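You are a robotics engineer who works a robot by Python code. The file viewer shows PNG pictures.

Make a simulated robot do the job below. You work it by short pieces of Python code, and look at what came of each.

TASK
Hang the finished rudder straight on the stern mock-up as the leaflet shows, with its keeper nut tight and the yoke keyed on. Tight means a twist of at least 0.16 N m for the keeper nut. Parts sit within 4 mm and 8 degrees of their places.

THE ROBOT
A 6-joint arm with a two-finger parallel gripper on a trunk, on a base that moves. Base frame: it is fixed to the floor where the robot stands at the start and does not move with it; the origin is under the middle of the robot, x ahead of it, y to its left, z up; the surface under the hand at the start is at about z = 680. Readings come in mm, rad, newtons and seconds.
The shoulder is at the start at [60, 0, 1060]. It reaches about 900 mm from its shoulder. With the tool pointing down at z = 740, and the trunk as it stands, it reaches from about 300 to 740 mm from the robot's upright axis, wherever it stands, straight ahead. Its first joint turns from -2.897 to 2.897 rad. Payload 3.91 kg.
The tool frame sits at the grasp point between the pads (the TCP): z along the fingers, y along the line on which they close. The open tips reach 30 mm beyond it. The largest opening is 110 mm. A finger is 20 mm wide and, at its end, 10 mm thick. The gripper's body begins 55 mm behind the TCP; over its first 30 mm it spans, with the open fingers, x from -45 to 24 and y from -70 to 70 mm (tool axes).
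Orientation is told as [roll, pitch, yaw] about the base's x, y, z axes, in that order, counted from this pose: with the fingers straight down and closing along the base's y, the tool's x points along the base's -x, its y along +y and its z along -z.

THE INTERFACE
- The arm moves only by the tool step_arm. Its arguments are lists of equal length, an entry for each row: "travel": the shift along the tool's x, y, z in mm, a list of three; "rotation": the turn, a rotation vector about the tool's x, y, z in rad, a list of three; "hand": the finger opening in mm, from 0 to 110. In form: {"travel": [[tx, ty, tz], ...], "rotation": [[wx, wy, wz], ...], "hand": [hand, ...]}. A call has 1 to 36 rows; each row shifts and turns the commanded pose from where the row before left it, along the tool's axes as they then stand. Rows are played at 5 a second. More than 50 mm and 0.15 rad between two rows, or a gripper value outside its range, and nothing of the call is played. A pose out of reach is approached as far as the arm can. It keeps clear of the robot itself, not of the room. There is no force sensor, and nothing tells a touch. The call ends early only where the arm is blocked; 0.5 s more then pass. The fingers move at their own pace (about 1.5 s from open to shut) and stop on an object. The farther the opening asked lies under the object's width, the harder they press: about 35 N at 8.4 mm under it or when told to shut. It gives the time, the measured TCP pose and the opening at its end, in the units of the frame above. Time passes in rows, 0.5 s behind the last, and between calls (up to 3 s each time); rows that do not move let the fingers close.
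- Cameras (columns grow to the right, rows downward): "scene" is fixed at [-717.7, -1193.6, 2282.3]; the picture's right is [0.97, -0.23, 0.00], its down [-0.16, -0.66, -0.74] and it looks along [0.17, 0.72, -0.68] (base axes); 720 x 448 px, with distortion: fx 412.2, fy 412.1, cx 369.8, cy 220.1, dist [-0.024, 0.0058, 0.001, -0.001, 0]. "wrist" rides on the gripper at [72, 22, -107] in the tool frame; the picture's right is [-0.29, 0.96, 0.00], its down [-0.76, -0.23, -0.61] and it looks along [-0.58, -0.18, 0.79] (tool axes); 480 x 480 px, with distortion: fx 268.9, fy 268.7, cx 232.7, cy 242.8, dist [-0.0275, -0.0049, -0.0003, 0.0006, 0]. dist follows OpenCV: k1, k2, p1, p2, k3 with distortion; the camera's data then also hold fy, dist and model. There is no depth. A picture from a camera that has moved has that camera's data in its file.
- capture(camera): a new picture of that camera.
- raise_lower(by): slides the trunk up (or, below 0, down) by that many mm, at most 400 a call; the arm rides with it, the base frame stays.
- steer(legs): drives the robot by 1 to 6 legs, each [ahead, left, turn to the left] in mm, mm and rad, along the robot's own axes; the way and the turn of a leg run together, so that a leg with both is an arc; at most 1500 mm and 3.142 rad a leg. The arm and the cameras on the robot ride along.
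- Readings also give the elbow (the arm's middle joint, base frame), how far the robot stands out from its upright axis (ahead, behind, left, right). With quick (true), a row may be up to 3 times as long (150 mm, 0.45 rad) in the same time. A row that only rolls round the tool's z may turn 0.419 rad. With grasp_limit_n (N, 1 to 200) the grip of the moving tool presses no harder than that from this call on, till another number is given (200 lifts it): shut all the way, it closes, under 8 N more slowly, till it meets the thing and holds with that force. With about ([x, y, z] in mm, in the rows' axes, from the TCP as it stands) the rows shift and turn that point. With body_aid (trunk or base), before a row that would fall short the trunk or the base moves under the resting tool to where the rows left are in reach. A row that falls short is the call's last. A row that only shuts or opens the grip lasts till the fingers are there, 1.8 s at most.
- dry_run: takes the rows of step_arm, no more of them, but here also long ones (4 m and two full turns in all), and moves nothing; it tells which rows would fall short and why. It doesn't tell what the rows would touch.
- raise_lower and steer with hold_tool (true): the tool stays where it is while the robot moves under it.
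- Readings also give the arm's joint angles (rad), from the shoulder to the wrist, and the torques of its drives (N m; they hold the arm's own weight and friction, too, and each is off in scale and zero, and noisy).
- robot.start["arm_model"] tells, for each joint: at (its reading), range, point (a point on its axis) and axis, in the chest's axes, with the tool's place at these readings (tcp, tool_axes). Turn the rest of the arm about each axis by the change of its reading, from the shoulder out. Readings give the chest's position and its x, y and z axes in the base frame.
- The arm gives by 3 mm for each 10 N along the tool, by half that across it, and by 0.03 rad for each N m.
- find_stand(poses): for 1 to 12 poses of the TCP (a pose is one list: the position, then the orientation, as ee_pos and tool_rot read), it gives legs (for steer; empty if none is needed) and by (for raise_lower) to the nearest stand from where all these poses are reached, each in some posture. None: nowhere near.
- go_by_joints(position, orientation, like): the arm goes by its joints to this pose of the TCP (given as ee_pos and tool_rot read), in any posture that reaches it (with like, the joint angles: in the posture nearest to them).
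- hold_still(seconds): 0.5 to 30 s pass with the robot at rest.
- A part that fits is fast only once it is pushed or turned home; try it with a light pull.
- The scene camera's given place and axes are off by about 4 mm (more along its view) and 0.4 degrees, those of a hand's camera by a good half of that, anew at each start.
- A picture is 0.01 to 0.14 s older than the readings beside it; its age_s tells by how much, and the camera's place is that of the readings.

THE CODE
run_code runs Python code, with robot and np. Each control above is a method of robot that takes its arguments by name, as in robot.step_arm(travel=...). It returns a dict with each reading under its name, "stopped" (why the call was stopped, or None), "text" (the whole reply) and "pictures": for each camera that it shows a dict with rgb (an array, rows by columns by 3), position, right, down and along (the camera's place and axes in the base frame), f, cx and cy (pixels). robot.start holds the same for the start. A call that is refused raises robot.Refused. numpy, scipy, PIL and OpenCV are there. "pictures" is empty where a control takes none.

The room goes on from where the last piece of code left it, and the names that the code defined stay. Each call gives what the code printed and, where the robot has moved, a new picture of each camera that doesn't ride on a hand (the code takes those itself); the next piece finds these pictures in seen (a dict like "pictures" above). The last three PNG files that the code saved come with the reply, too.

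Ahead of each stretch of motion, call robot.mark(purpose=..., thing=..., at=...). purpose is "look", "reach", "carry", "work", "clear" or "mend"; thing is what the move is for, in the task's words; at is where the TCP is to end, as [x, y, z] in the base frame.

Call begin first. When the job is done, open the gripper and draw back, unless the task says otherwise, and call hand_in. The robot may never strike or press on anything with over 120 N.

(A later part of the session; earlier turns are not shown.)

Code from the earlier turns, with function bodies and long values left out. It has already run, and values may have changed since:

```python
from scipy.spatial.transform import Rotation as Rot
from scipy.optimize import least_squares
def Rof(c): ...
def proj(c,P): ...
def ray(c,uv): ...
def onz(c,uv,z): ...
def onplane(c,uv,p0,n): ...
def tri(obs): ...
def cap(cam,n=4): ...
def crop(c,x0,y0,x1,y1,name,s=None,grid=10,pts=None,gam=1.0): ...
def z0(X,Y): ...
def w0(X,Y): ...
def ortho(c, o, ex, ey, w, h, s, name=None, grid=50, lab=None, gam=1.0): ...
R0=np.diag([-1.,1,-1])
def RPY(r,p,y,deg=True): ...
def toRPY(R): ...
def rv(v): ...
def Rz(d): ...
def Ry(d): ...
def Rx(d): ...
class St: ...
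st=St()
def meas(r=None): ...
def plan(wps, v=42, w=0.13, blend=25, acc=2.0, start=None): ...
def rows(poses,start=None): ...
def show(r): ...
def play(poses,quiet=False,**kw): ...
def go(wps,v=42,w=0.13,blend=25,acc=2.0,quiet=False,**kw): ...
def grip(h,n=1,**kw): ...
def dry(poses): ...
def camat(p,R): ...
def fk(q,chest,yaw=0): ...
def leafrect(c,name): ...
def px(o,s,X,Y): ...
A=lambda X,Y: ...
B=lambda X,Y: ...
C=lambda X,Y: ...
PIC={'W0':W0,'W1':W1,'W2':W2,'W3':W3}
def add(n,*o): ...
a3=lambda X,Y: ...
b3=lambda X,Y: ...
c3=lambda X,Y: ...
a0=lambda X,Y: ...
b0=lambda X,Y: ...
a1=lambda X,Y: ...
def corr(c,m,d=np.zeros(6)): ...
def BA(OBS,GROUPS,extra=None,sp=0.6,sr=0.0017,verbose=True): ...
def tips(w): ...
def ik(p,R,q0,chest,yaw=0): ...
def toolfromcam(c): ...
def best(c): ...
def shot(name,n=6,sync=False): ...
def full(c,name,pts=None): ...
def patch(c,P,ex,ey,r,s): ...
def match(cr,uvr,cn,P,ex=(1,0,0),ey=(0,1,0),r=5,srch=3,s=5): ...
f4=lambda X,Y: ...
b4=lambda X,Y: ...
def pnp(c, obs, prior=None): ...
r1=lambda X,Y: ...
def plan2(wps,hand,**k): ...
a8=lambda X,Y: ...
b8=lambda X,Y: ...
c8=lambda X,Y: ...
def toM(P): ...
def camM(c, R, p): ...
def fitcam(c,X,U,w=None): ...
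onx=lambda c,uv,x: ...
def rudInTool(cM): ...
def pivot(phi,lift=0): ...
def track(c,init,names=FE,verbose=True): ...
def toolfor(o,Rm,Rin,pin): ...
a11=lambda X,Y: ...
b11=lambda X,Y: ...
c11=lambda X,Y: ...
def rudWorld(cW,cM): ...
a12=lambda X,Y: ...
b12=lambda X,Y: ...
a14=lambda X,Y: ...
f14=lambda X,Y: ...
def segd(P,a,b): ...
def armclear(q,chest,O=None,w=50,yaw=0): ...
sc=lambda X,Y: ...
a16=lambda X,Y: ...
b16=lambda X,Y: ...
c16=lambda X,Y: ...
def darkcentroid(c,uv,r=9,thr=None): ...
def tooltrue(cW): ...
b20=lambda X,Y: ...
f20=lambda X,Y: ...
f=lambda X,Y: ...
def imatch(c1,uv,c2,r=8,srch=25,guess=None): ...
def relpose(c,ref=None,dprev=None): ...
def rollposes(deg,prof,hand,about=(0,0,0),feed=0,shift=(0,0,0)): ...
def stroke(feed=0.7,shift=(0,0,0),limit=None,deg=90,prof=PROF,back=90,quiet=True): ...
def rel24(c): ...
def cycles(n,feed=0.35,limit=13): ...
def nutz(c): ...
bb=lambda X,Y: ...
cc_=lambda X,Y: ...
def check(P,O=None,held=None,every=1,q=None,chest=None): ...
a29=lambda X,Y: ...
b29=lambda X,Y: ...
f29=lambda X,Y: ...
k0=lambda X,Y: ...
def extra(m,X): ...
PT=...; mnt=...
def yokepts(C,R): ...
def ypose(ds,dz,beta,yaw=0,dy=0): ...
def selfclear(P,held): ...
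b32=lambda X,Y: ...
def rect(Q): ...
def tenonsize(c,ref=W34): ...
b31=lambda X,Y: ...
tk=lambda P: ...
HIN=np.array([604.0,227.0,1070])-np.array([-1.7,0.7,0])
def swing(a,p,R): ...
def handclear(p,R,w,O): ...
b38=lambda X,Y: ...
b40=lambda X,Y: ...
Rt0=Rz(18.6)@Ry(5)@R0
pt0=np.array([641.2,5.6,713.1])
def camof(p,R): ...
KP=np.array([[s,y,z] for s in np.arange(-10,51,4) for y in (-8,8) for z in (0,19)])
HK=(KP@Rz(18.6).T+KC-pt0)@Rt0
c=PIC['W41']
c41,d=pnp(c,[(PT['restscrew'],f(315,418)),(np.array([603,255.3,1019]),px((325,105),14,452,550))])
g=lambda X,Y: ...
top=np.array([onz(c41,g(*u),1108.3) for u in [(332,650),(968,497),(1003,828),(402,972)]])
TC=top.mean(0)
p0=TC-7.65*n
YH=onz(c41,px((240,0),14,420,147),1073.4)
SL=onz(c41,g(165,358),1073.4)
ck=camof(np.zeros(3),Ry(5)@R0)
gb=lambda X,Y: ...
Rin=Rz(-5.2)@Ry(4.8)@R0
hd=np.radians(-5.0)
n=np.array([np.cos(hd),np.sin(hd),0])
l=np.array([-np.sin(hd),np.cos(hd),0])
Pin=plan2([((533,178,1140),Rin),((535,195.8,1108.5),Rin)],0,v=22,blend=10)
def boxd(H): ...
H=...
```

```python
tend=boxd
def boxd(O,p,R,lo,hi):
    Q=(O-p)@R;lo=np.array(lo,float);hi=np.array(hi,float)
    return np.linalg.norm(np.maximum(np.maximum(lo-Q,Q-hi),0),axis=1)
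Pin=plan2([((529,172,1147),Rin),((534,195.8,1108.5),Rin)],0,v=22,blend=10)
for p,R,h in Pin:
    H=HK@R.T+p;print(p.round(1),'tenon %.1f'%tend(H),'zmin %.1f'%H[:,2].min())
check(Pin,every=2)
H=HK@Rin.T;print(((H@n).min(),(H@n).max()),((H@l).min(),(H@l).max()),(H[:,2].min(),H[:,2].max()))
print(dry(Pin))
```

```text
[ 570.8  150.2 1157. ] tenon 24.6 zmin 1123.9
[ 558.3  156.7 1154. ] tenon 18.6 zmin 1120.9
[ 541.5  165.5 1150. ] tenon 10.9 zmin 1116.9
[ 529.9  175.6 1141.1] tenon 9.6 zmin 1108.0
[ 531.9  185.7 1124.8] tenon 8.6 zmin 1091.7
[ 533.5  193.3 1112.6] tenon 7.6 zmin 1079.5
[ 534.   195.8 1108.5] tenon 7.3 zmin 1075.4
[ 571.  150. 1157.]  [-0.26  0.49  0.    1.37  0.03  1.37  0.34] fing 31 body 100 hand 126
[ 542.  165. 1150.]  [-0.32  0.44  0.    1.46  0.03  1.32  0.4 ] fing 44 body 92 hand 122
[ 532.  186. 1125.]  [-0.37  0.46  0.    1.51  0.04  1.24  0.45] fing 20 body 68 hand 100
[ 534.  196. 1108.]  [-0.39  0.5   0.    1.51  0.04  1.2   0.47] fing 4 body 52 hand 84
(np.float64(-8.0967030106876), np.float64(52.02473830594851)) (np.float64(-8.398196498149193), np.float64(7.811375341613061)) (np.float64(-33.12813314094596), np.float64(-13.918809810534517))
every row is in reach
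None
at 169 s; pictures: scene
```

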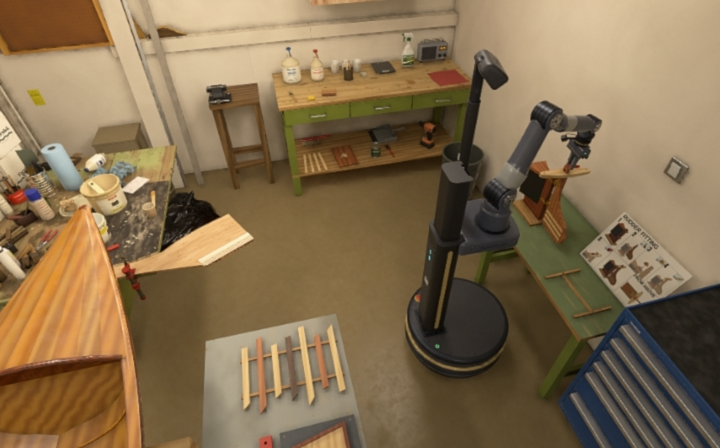

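```python
robot.mark(purpose='carry',thing='key',at=[534,196,1108])
play(Pin)
W42=shot('W42')
full(W42,'a.png',[])
crop(W42,205,220,285,300,'b.png',s=14,grid=5,gam=0.7)
print(st.r.keys())
```

```text
t 170.4 stopped None pos [ 532.4  196.3 1109.6] err [-1.6  0.5  1.1] rot err(deg) [ 0.05  0.53 -0.07] grip 16.7
  q [-0.398, 0.499, 0.0, 1.51, 0.045, 1.216, 0.468] tq [-0.49, -14.29, 0.4, -5.68, 0.02, 0.09, 0.09] chest [86.1, 26.8, 1149.4]
W42 cam-tool [ 535.27  195.03 1111.89] -cmd [ 1.27 -0.77  3.39] [-0.06  0.37 -0.14] | read-cmd [-1.6  0.5  1.1] [ 0.05  0.53 -0.07]
a.png origin 0 0 scale 3
b.png origin 205 220 scale 14
dict_keys(['stopped', 'text', 't', 'ee_pos', 'tool_rot', 'grip_width', 'joint angles', 'joint torques', 'elbow', "joints allow a turn about the tool's z of", 'trunk travel left (down, up)', 'robot x, y, heading', 'stands out', 'chest position', 'chest axes', 'pictures'])
at 170 s; pictures: scene, a.png, b.png
```

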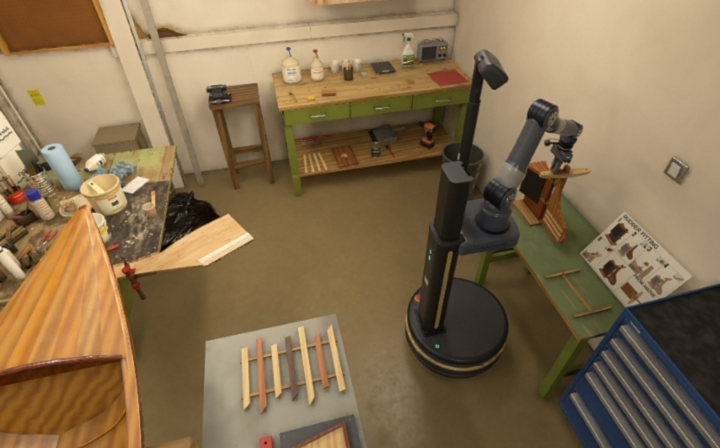

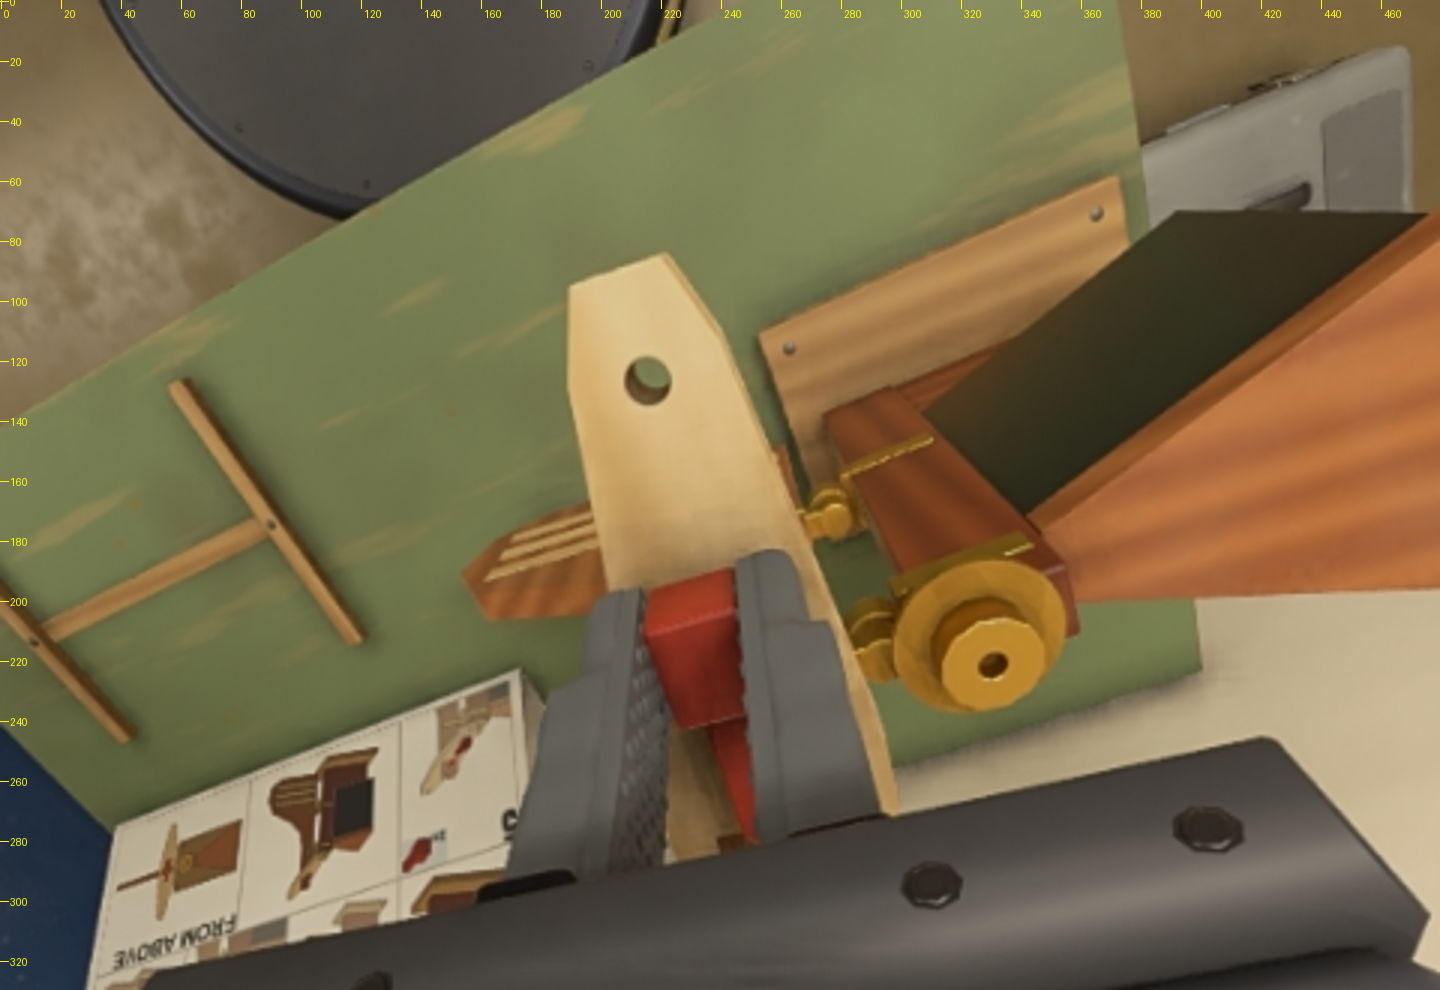

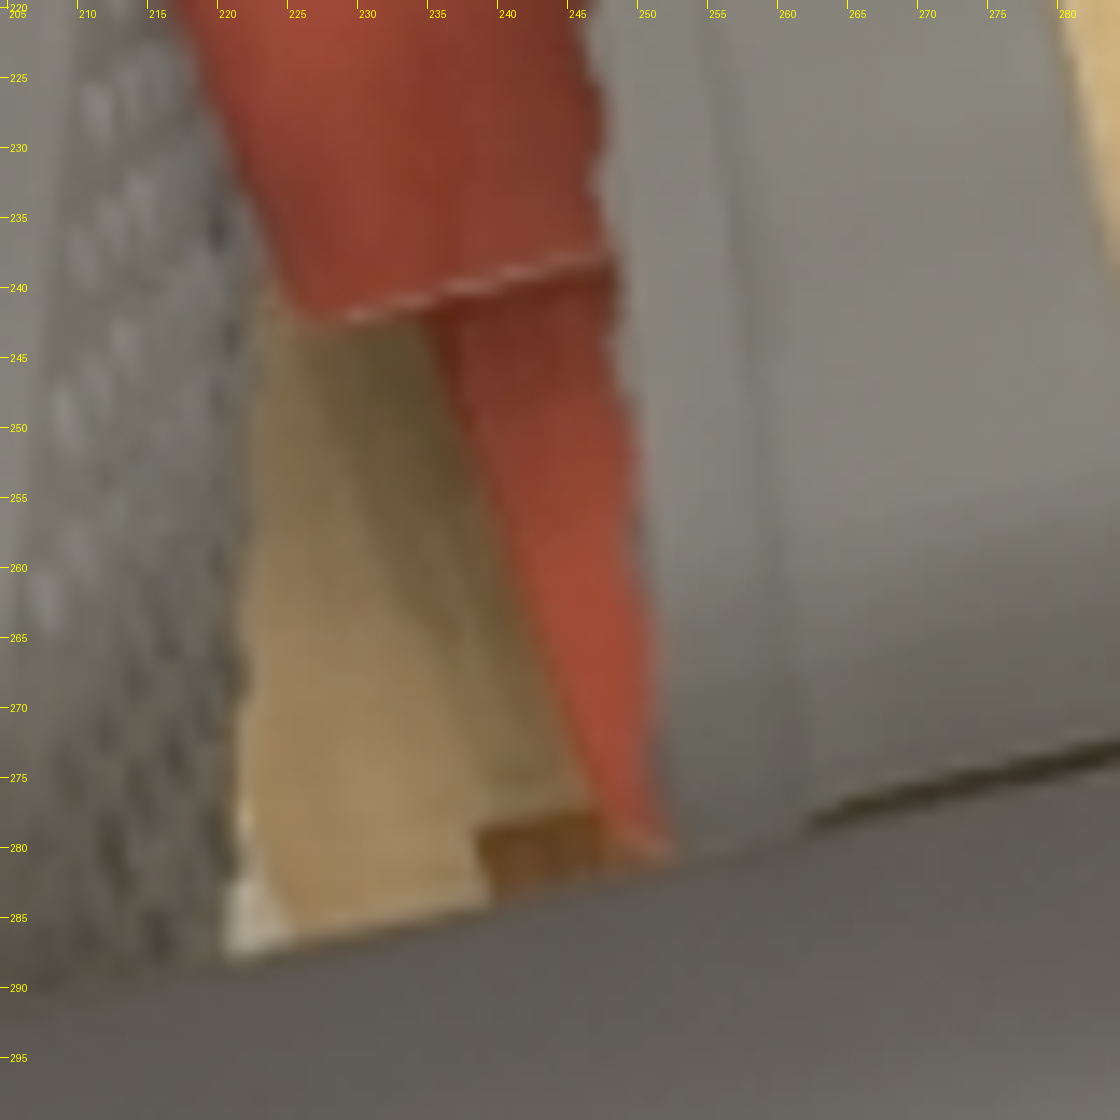

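```python
crop(W42,180,75,260,150,'a.png',s=14,grid=5)
crop(W42,295,180,365,245,'b.png',s=14,grid=5)
crop(W42,245,50,385,135,'c.png',s=9,grid=10)
```

```text
a.png origin 180 75 scale 14
b.png origin 295 180 scale 14
c.png origin 245 50 scale 9
at 170 s; pictures: a.png, b.png, c.png
```

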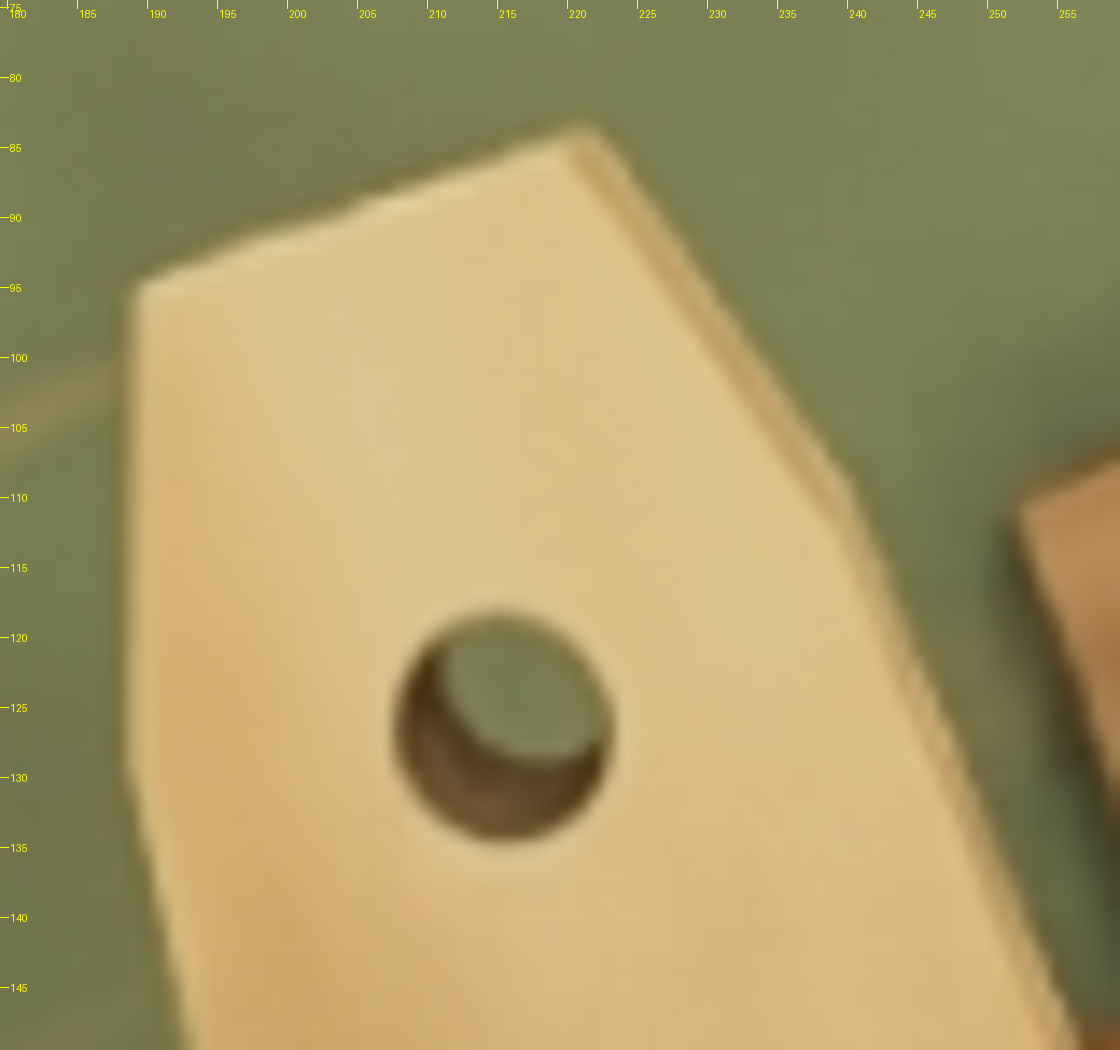

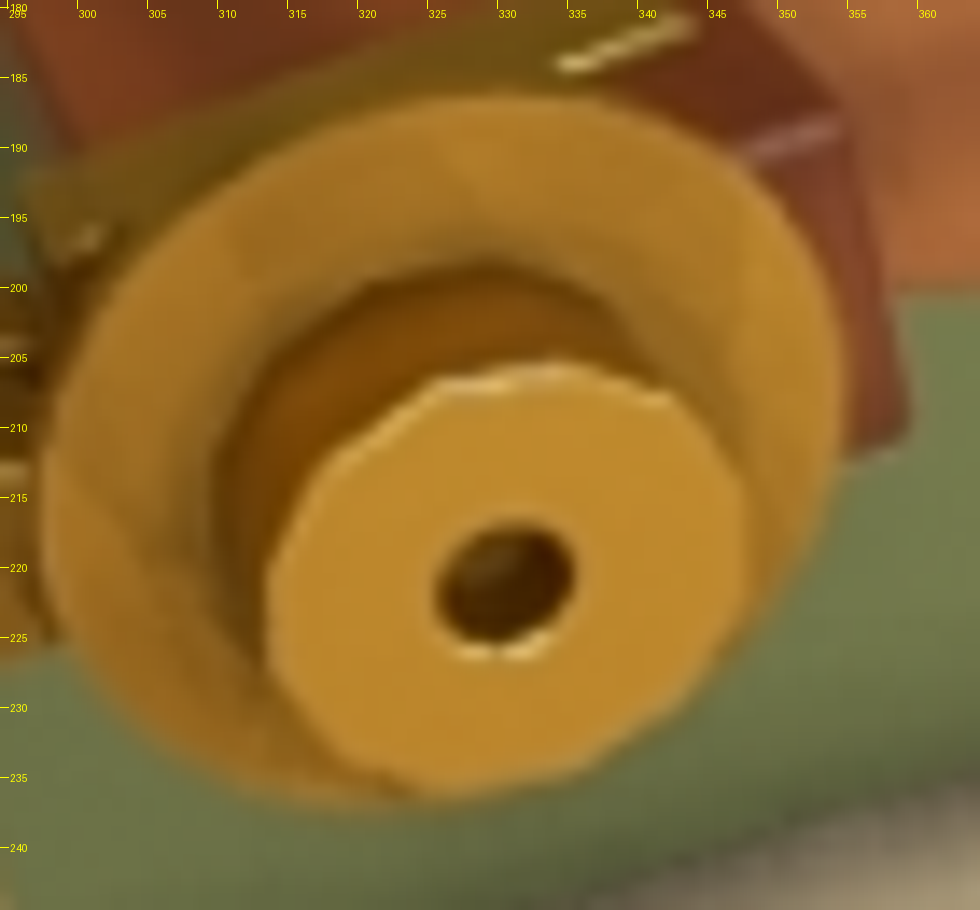

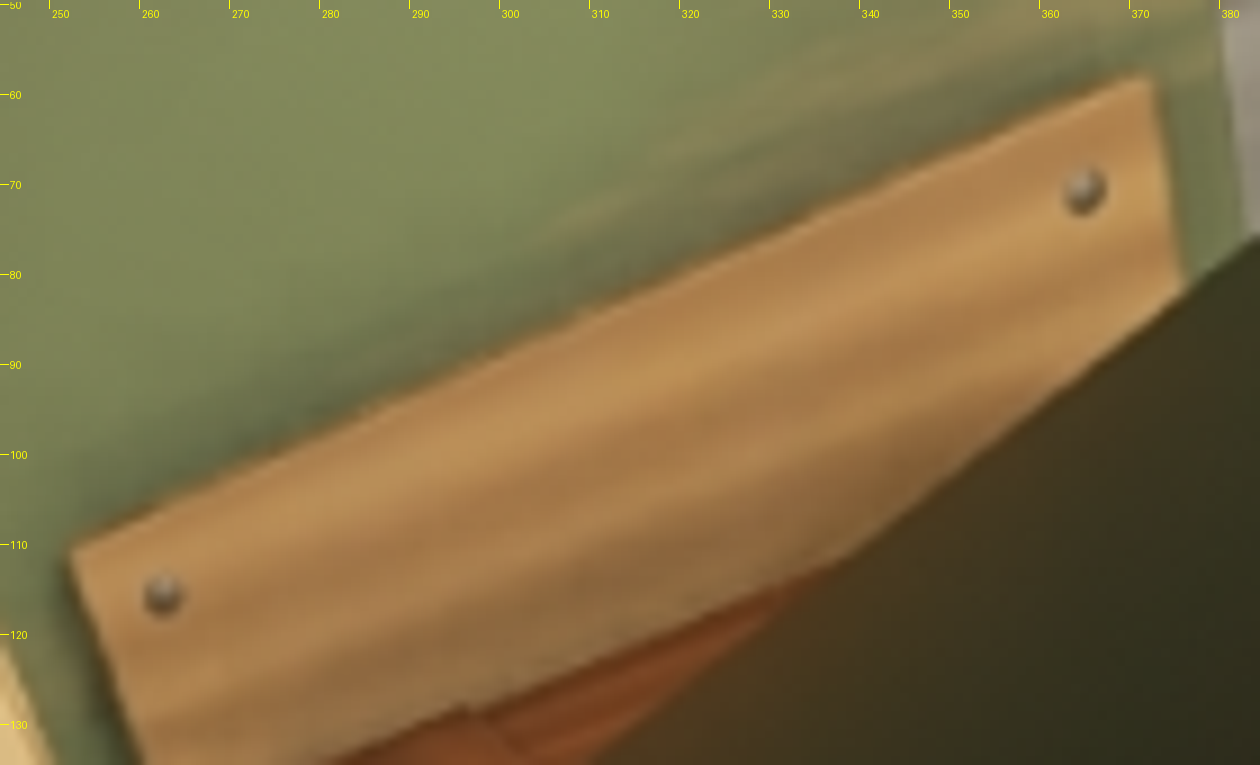

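```python
NUT=np.array([603,255.3,1019.])
o41=dict(rest=f(315,418),nut=px((325,105),14,452,550),yh=px((240,0),14,420,147),sl=g(165,358),scr2=f(1132.5,111),rest2=f(70,539))
o42=dict(rest=f(271,524),nut=px((295,180),14,505,583),yh=px((180,75),14,504,726),sl=px((205,220),14,473,828),scr2=px((245,50),9,1083,190),screwN=px((245,50),9,163,595),plateN=px((245,50),9,69,550),rest2=f(34,643))
c42,d=pnp(W42,[(PT['restscrew'],o42['rest']),(NUT,o42['nut']),(PT['screwN'],o42['screwN']),(PT['plateN'],o42['plateN'])]);print(d,tooltrue(c42)[0],tooltrue(corr(W42,mnt))[0])
for k in ['rest','nut','yh','sl','scr2','rest2']: print(k,tri([(c41,o41[k]),(c42,o42[k])]))
print('yh',onz(c42,o42['yh'],1073.4),YH,'sl',onz(c42,o42['sl'],1073.4),SL)
# joint bundle
names=['nut','yh','sl','scr2','rest2']
X0=np.array([NUT,YH,SL,onz(c42,o42['scr2'],699),onz(c42,o42['rest2'],690.8)])
def res(x):
    a=corr(PIC['W41'],mnt,x[:6]);b=corr(W42,mnt,x[6:12]);X=X0+x[12:].reshape(-1,3);r=[]
    for k,Xk in zip(names,X):
        r+=list((proj(a,Xk)[0]-o41[k])/.25)+list((proj(b,Xk)[0]-o42[k])/.25)
    r+=list((proj(a,PT['restscrew'])[0]-o41['rest'])/.35)
    for k,kk in [('rest','restscrew'),('screwN','screwN'),('plateN','plateN')]: r+=list((proj(b,PT[kk])[0]-o42[k])/.35)
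    r+=list((X[0]-NUT)/.5)+[(X[3][2]-699)/.5,(X[4][2]-690.8)/.5,(X[2][2]-1073.4)/.7,(X[1][2]-1073.4)/2]
    return np.r_[r,x[:3]/.7,x[3:6]/.002,x[6:9]/.7,x[9:12]/.002]
s_=least_squares(res,np.zeros(12+15),x_scale=[1,1,1,.003,.003,.003]*2+[1]*15)
a41=corr(PIC['W41'],mnt,s_.x[:6]);a42=corr(W42,mnt,s_.x[6:12]);Xs=X0+s_.x[12:].reshape(-1,3)
print(Xs,np.abs(s_.fun).max())
pt,Rt=tooltrue(a42);print('tool',pt,pt-st.p,np.degrees(Rot.from_matrix(Rt@st.R.T).as_rotvec()))
top=np.array([onz(a41,g(*u),1108.3) for u in [(332,650),(968,497),(1003,828),(402,972)]]);TC2=top.mean(0);print('TC',TC2)
p0=TC2-7.65*n
for nm,u in dict(hTL=(440,430),hTR=(683,364),hBL=(408,330),hBR=(630,272)).items():
    X=onplane(a41,g(*u),p0,n);print(nm,X,'lat %.2f'%((X-p0)@l))
print('slot corner lat',(Xs[2]-p0)@l,(Xs[2]-p0)@n)
Rl=Rt@(Ry(5)@R0).T
for s in (-8,12.5,30,51):
    K=pt+Rl@np.array([s,-.75,-33.1]);print('key bottom at s',s,'n %.2f lat %.2f z %.2f'%((K-p0)@n,(K-p0)@l,K[2]))
```

```text
[-0.46  0.55 -0.31  0.    0.    0.  ] [ 534.67  195.8  1111.45] [ 535.27  195.03 1111.89]
rest (array([ 519.88, -129.23,  693.01]), [array([-0., -0.]), array([0., 0.])])
nut (array([ 602.98,  255.23, 1019.11]), [array([-0., -0.]), array([0., 0.])])
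yh (array([ 490.45,  202.09, 1074.31]), [array([-0.1, -0. ]), array([0.1, 0. ])])
sl (array([ 590.21,  175.48, 1075.14]), [array([0., 0.]), array([-0., -0.])])
scr2 (array([544.36, 412.33, 706.31]), [array([0.2, 0. ]), array([-0.2, -0. ])])
rest2 (array([ 523.23, -353.82,  702.23]), [array([0.2, 0.1]), array([-0.2, -0.1])])
yh [ 490.51  201.93 1073.4 ] [ 490.37  202.24 1073.4 ] sl [ 591.6   174.96 1073.4 ] [ 590.85  175.45 1073.4 ]
[[ 603.21  255.11 1018.86]
 [ 490.56  201.97 1073.56]
 [ 590.97  175.15 1073.89]
 [ 545.38  415.03  699.02]
 [ 523.77 -365.34  690.83]] 0.9964391612411276
tool [ 534.78  195.73 1111.19] [ 0.78 -0.07  2.69] [ 0.02  0.49 -0.12]
TC [ 601.08  190.25 1108.3 ]
hTL [ 593.01  185.75 1088.11] lat -5.18
hTR [ 593.97  196.69 1087.7 ] lat 5.79
hBL [ 593.06  186.34 1075.32] lat -4.60
hBR [ 593.98  196.83 1075.29] lat 5.93
slot corner lat -15.929470768016103 -1.1129314449045327
key bottom at s -8 n -67.05 lat -1.04 z 1078.13
key bottom at s 12.5 n -46.55 lat -1.15 z 1078.02
key bottom at s 30 n -29.05 lat -1.25 z 1077.94
key bottom at s 51 n -8.05 lat -1.36 z 1077.83
at 170 s; pictures: none, as the robot has not moved
```

```python
Rin2=Rz(-5.0)@Ry(4.7)@R0
p1=st.p+5.0*n+1.5*l+[0,0,-2.5]
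robot.mark(purpose='carry',thing='key',at=list(p1.round(0)))
play(plan2([(p1,Rin2)],0,v=4))
W43=shot('W43')
crop(W43,205,220,285,300,'a.png',s=14,grid=5,gam=0.7)
def track(W,Wp,op):
    o={}
    for k,u in op.items():
        o[k],m=imatch(Wp,u,W,r={'yh':11,'nut':9,'sl':4}.get(k,5),srch=12);print(k,o[k].round(2),'%.2f'%m,end='; ')
    print();return o
o43=track(W43,W42,{k:v for k,v in o42.items()})
LM=dict(nut=Xs[0],yh=Xs[1],sl=Xs[2],scr2=Xs[3],rest2=Xs[4],rest=PT['restscrew'],screwN=PT['screwN'],plateN=PT['plateN'])
def keyrep(W,o,use=None):
    a,d=pnp(W,[(LM[k],o[k]) for k in (use or o)]);pt,Rt=tooltrue(a)
    print('tool',pt,pt-st.p,np.degrees(Rot.from_matrix(Rt@st.R.T).as_rotvec()),'res',{k:(proj(a,LM[k])[0]-o[k]).round(1) for k in o})
    Rl=Rt@(Ry(5)@R0).T
    for s in (12.5,51):
        K=pt+Rl@np.array([s,-.75,-33.1]);print('key bottom at s',s,'n %.2f lat %.2f z %.2f'%((K-p0)@n,(K-p0)@l,K[2]))
    return a
a43=keyrep(W43,o43)
```

```text
t 171.4 stopped None pos [ 537.4  198.1 1108.8] err [-1.71  1.24  2.8 ] rot err(deg) [-0.27  0.14  0.27] grip 16.7
  q [-0.401, 0.51, 0.0, 1.499, 0.04, 1.21, 0.464] tq [-0.25, -14.04, 0.58, -5.86, -0.03, 0.12, 0.1] chest [86.1, 26.8, 1149.4]
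W43 cam-tool [ 538.11  196.56 1107.19] -cmd [-1.   -0.3   1.19] [-0.21  0.16  0.16] | read-cmd [-1.71  1.24  2.8 ] [-0.27  0.14  0.27]
a.png origin 205 220 scale 14
rest [ 86.14 169.77] 0.98; nut [327.76 219.12] 0.99; yh [209.12 120.14] 0.97; sl [232.97 276.96] 0.97; scr2 [364.52  67.3 ] 0.95; screwN [260.96 112.01] 0.95; plateN [250.5 106.7] 0.98; rest2 [  6.38 210.09] 0.95; 
tool [ 538.87  197.59 1108.28] [-0.24  0.73  2.28] [-0.13  0.13  0.17] res {'rest': array([0.1, 0.5]), 'nut': array([0.2, 0.2]), 'yh': array([-0., -0.]), 'sl': array([0.1, 0. ]), 'scr2': array([ 0. , -0.3]), 'screwN': array([0., 0.]), 'plateN': array([-0.2,  0.1]), 'rest2': array([-0.2, -0.5])}
key bottom at s 12.5 n -42.35 lat 1.09 z 1075.22
key bottom at s 51 n -3.85 lat 1.21 z 1075.34
at 171 s; pictures: scene, a.png
```

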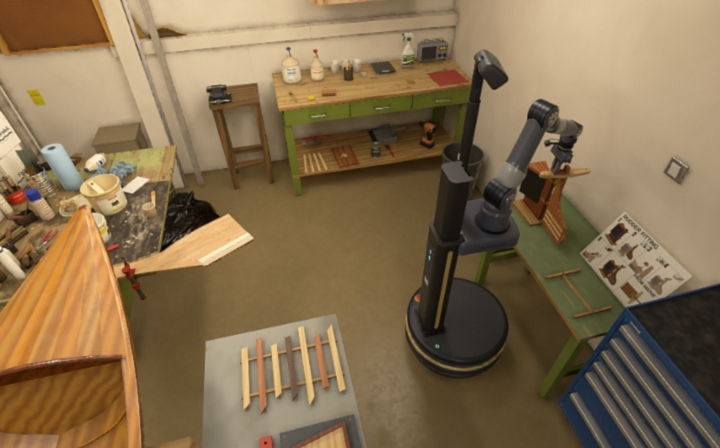

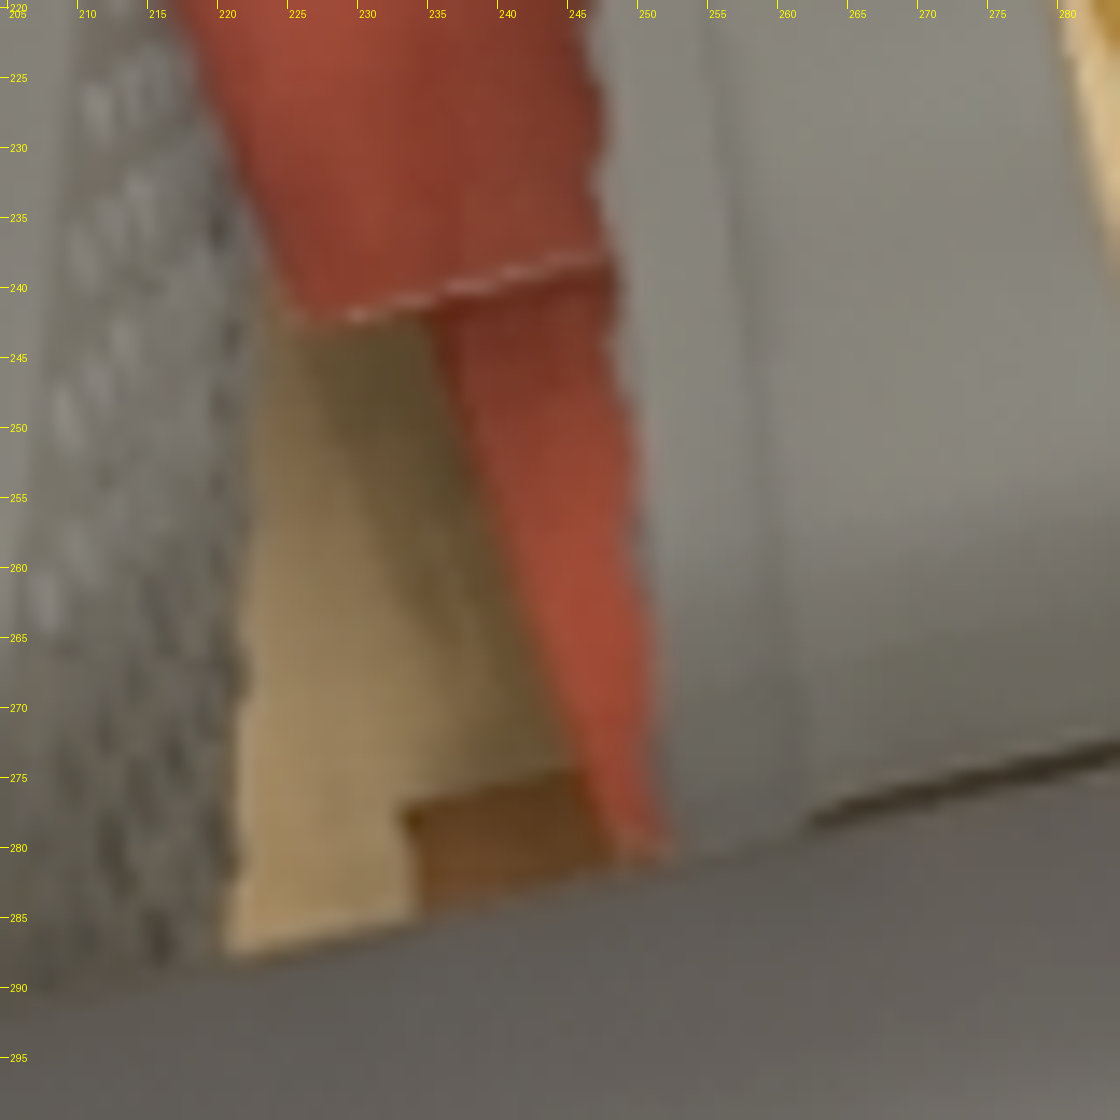

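```python
p1=st.p+3*n-0.7*l+[0,0,-0.3];p2=p1+7.5*n
robot.mark(purpose='work',thing='key',at=list(p2.round(0)))
play(plan2([(p1,Rin2),(p2,Rin2)],0,v=2.5,blend=1))
W44=shot('W44')
crop(W44,205,220,285,300,'a.png',s=14,grid=5,gam=0.7)
def track(W,Wp,op,srch=20):
    o={}
    for k,u in op.items():
        o[k],m=imatch(Wp,u,W,r={'yh':11,'nut':9,'sl':4}.get(k,5),srch=srch);print(k,o[k].round(2),'%.2f'%m,end='; ')
    print();return o
o44=track(W44,W43,{k:v for k,v in o43.items() if k!='rest2'})
a44=keyrep(W44,o44,use=['rest','nut','scr2','screwN','plateN'])
def yk(a,o):
    A=onz(a,o['yh'],LM['yh'][2]);B=onz(a,o['sl'],LM['sl'][2]) if 'sl' in o else A
    ang=lambda X:np.degrees(np.arctan2(*(X-HIN)[[1,0]]))
    print('yh',A,A-LM['yh'],'sl',B-LM['sl'],'swing by yh %.2f'%((ang(A)-ang(LM['yh'])+180)%360-180))
yk(a44,o44)
full(W44,'b.png',[])
```

```text
t 173.1 stopped None pos [ 545.5  195.6 1107.2] err [-4.01  0.35  1.5 ] rot err(deg) [-0.26  0.25  0.1 ] grip 16.7
  q [-0.391, 0.532, 0.0, 1.468, 0.038, 1.222, 0.457] tq [-1.34, -14.6, 0.59, -6.82, 0.11, -0.3, -0.01] chest [85.9, 26.6, 1149.4]
W44 cam-tool [ 549.09  196.31 1107.74] -cmd [-0.42  1.07  2.04] [-0.19  0.2   0.08] | read-cmd [-4.01  0.35  1.5 ] [-0.26  0.25  0.1 ]
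a.png origin 205 220 scale 14
rest [ 84.17 165.76] 1.00; nut [327.63 209.11] 0.99; yh [195.77 107.2 ] 0.96; sl [231.15 269.96] 0.99; scr2 [364.86  60.49] 0.96; screwN [260.21 106.27] 0.96; plateN [249.61 101.2 ] 0.97; 
tool [ 548.88  196.2  1107.94] [-0.63  0.95  2.24] [-0.18  0.25  0.15] res {'rest': array([-0. ,  0.2]), 'nut': array([-0.1,  0. ]), 'yh': array([ 7.6, -8.4]), 'sl': array([-1.5, -3.5]), 'scr2': array([ 0.1, -0.1]), 'screwN': array([0.1, 0.1]), 'plateN': array([-0.1, -0.2])}
key bottom at s 12.5 n -32.33 lat 0.54 z 1074.86
key bottom at s 51 n 6.17 lat 0.64 z 1074.91
yh [ 492.56  196.89 1073.56] [ 2.   -5.08  0.  ] sl [ 3.21 -0.18  0.  ] swing by yh 2.64
b.png origin 0 0 scale 3
at 173 s; pictures: scene, a.png, b.png
```

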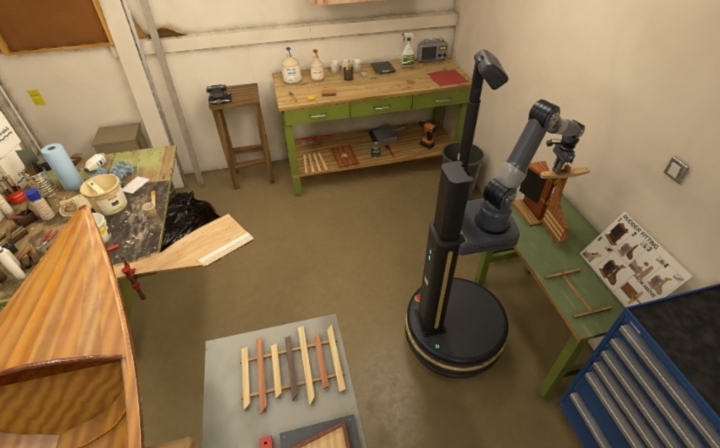

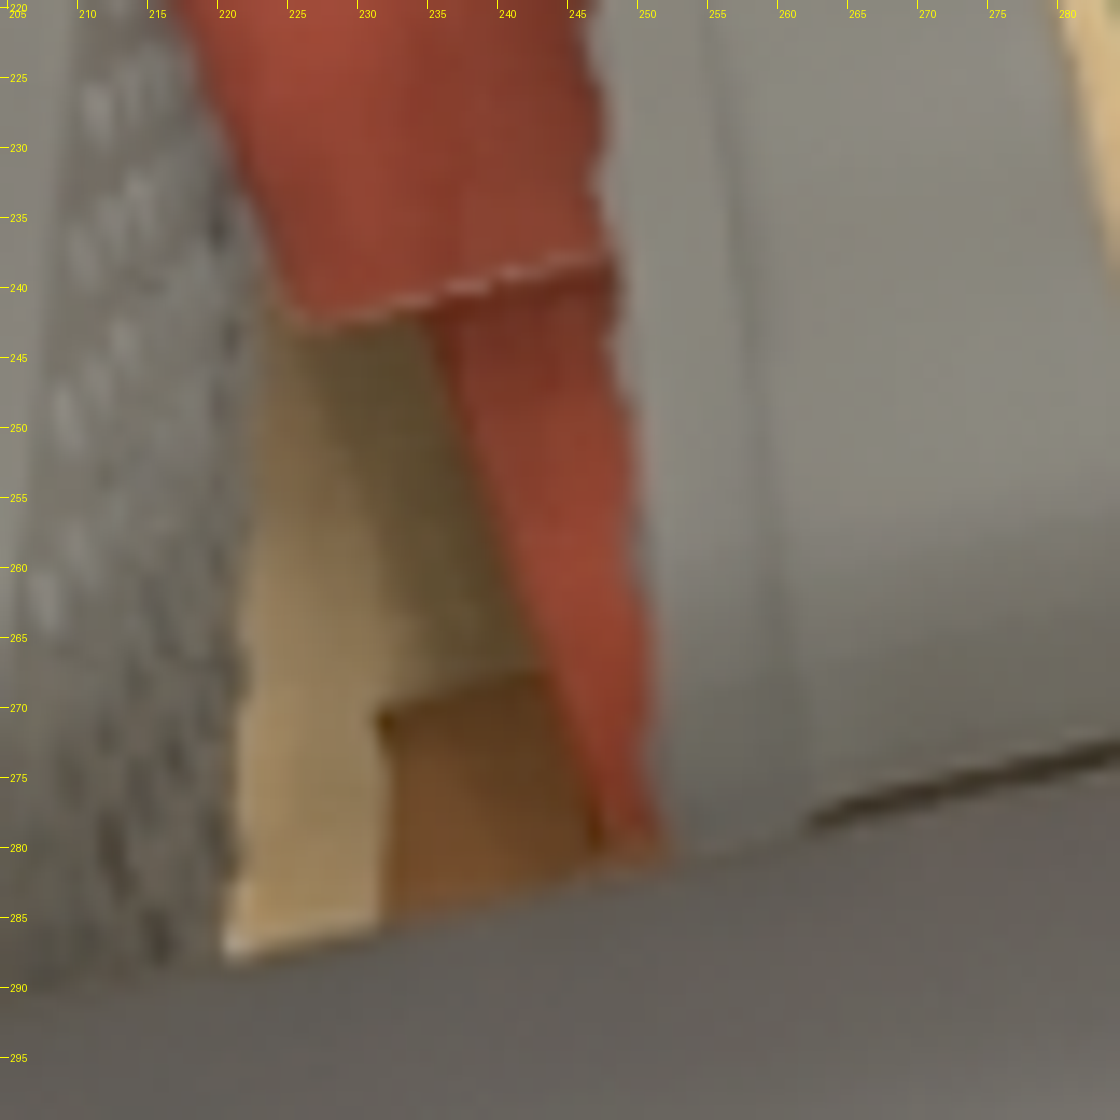

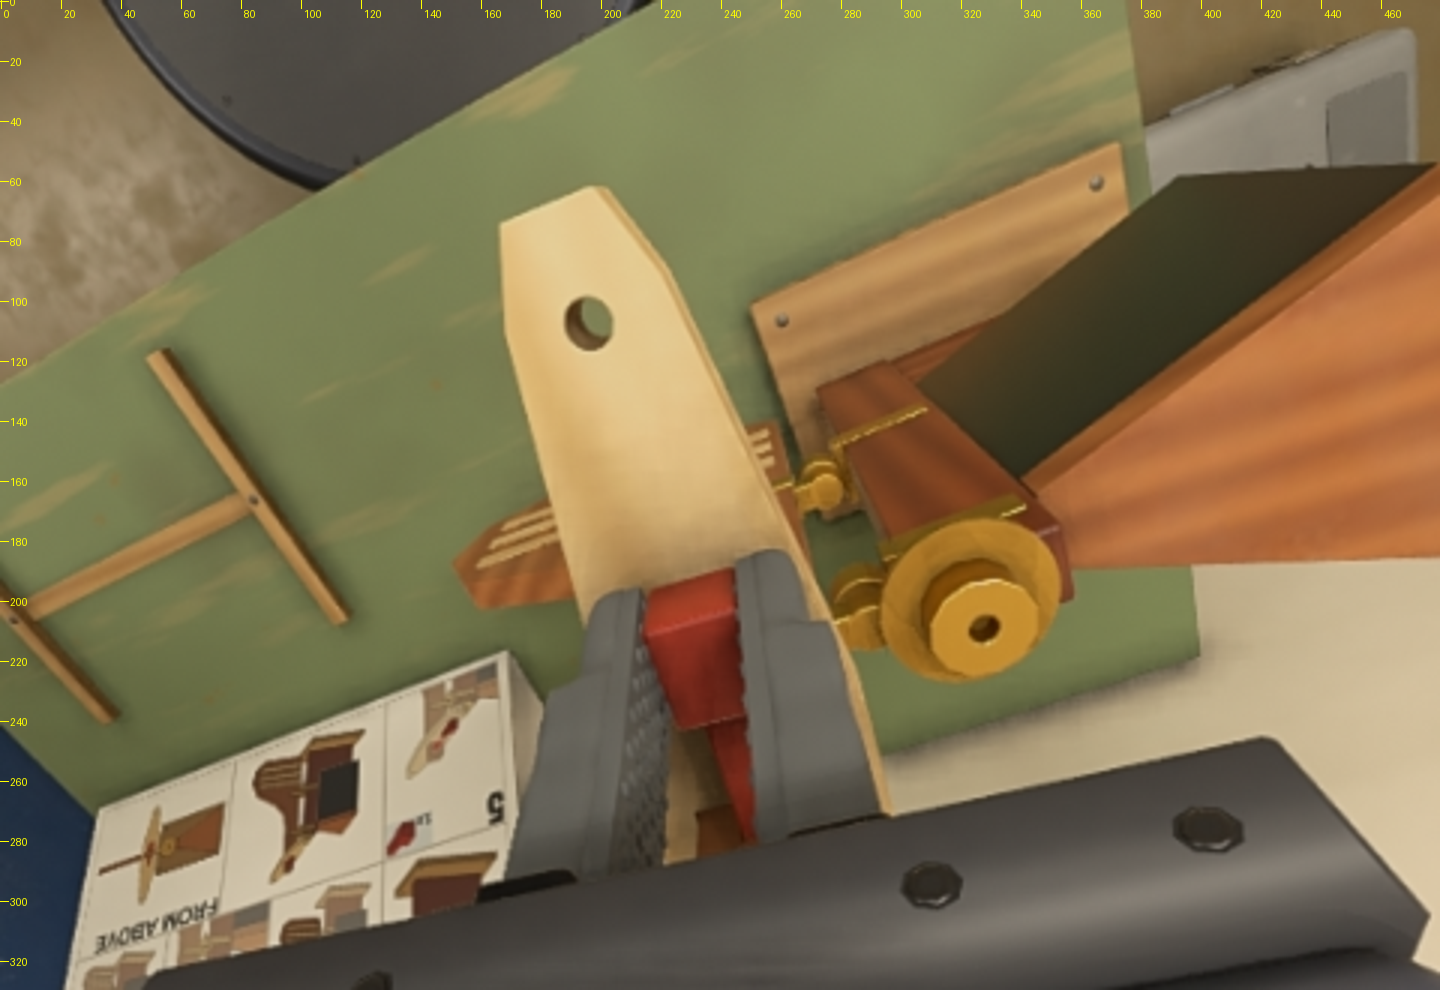

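```python
W44b=cap('wrist',24)
def zoom(c,x0,y0,x1,y1,name,s=40,lo=None,hi=None,pts=None):
    a=c['rgb'][y0:y1,x0:x1].astype(float);lo=a.min() if lo is None else lo;hi=a.max() if hi is None else hi
    c2=dict(c);A=c['rgb'].astype(float);c2['rgb']=np.clip((A-lo)/(hi-lo)*255,0,255).astype(np.uint8);crop(c2,x0,y0,x1,y1,name,s=s,grid=2,pts=pts)
Q=Rz(2.64)
sw=lambda X:HIN+Q@(X-HIN)
B=onz(a44,o44['sl'],LM['sl'][2]);off=B-sw(LM['sl']);print('off',off)
hp=[sw(p0+l*a_+[0,0,z_-p0[2]])+off for a_,z_ in [(-5.2,1087.9),(5.8,1087.9),(-5.2,1074),(-5.2,1081),(-15.7,1080),(-15.7,1087.9)]]
print(proj(a44,hp))
zoom(W44b,228,262,258,288,'a.png',lo=10,hi=170,pts=proj(a44,hp))
zoom(W43,228,262,258,288,'b.png',lo=10,hi=170)
zoom(PIC['W41'],228,262,258,288,'c.png',lo=10,hi=220)
```

```text
off [0.83 0.45 0.  ]
[[246.64 280.74]
 [263.01 276.67]
 [246.29 267.46]
 [246.46 273.94]
 [231.75 276.72]
 [231.4  284.52]]
a.png origin 228 262 scale 40
b.png origin 228 262 scale 40
c.png origin 228 262 scale 40
at 173 s; pictures: a.png, b.png, c.png
```

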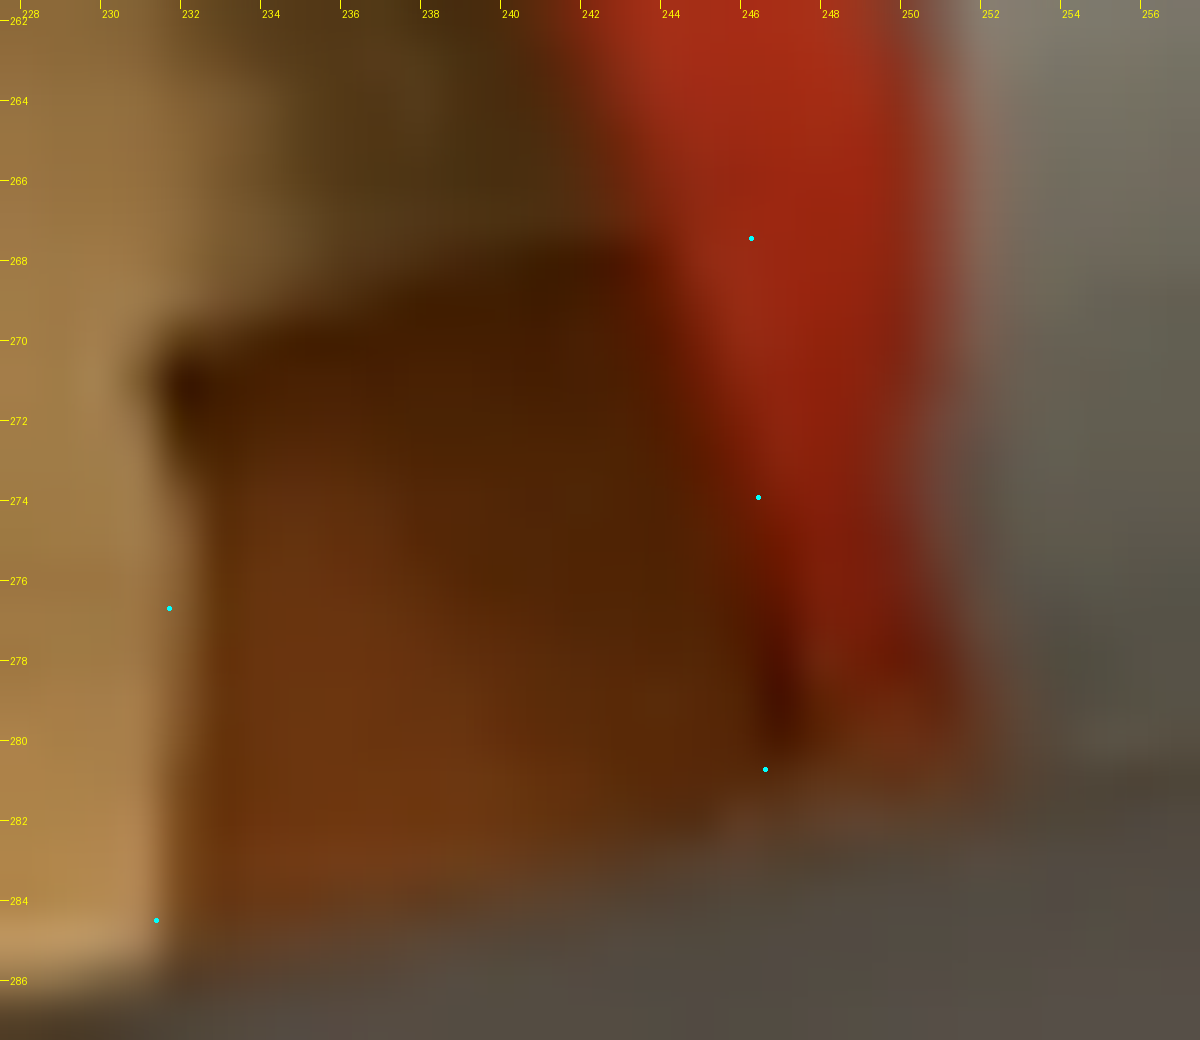

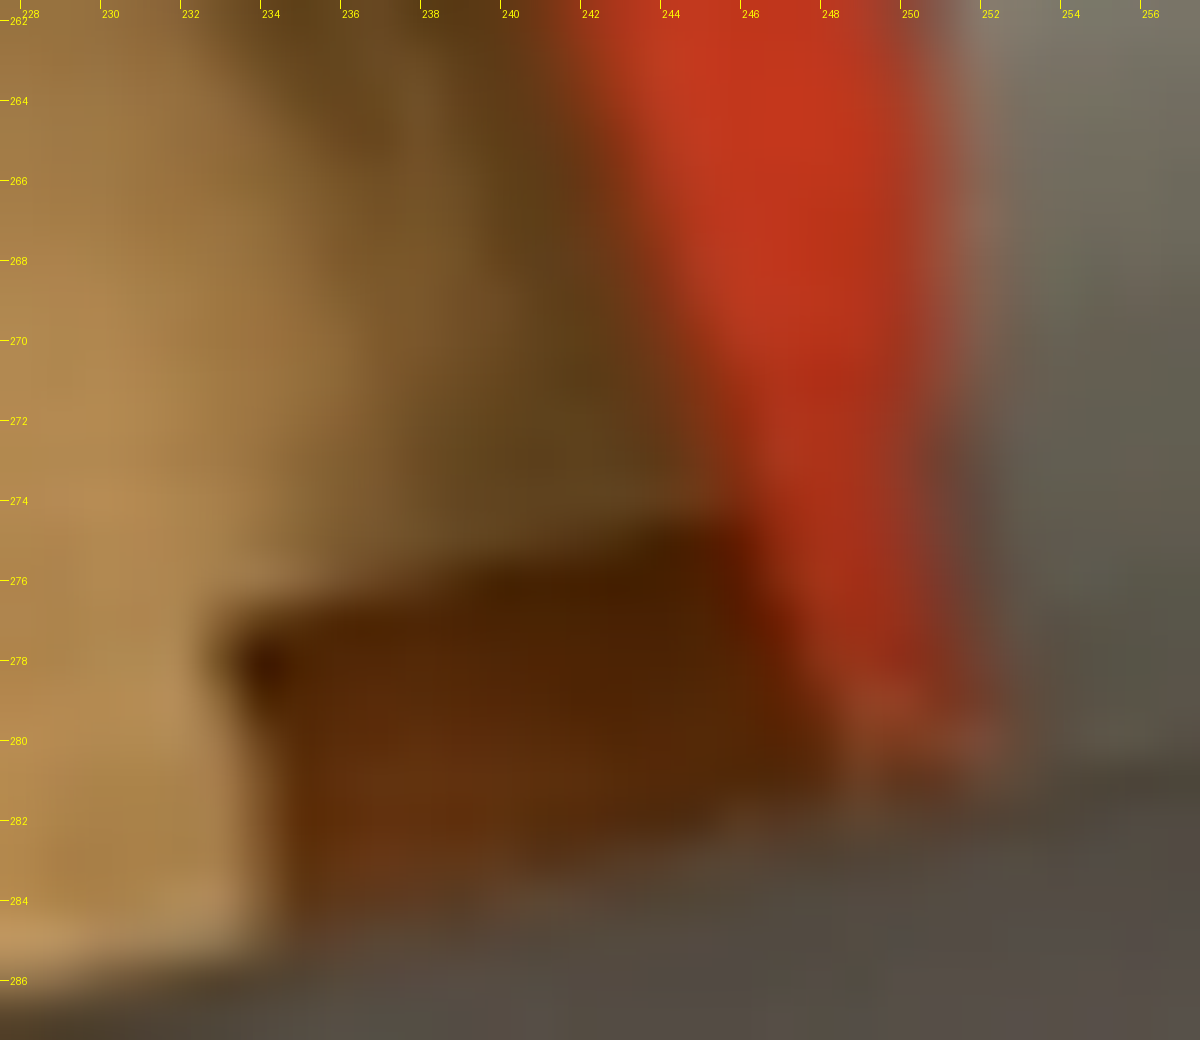

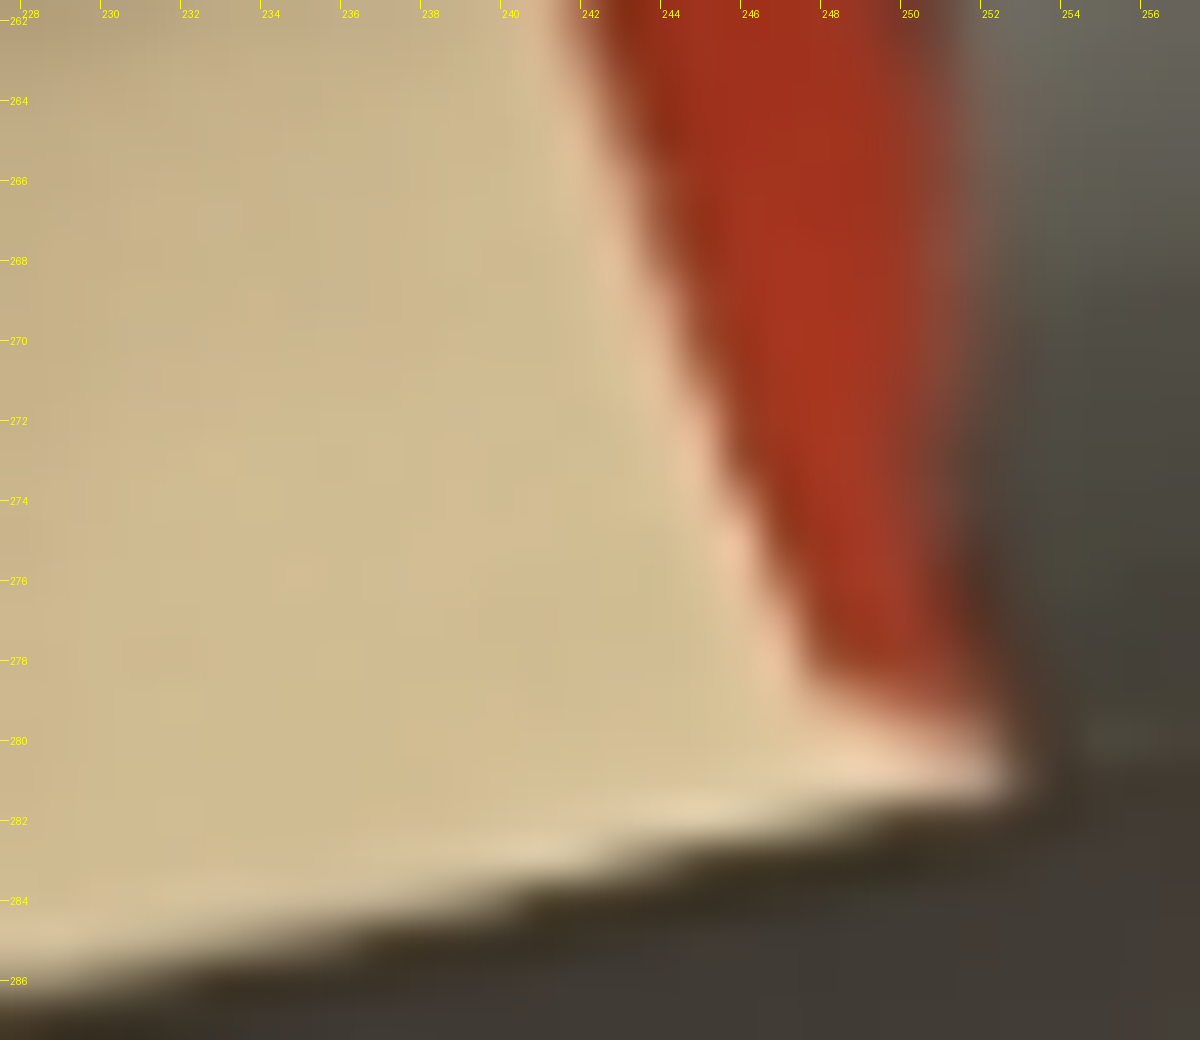

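```python
crop(PIC['W41'],160,110,260,175,'a.png',s=12,grid=5)
crop(W43,140,150,215,215,'b.png',s=14,grid=5)
crop(W44b,140,150,215,215,'c.png',s=14,grid=5)
```

```text
a.png origin 160 110 scale 12
b.png origin 140 150 scale 14
c.png origin 140 150 scale 14
at 173 s; pictures: a.png, b.png, c.png
```

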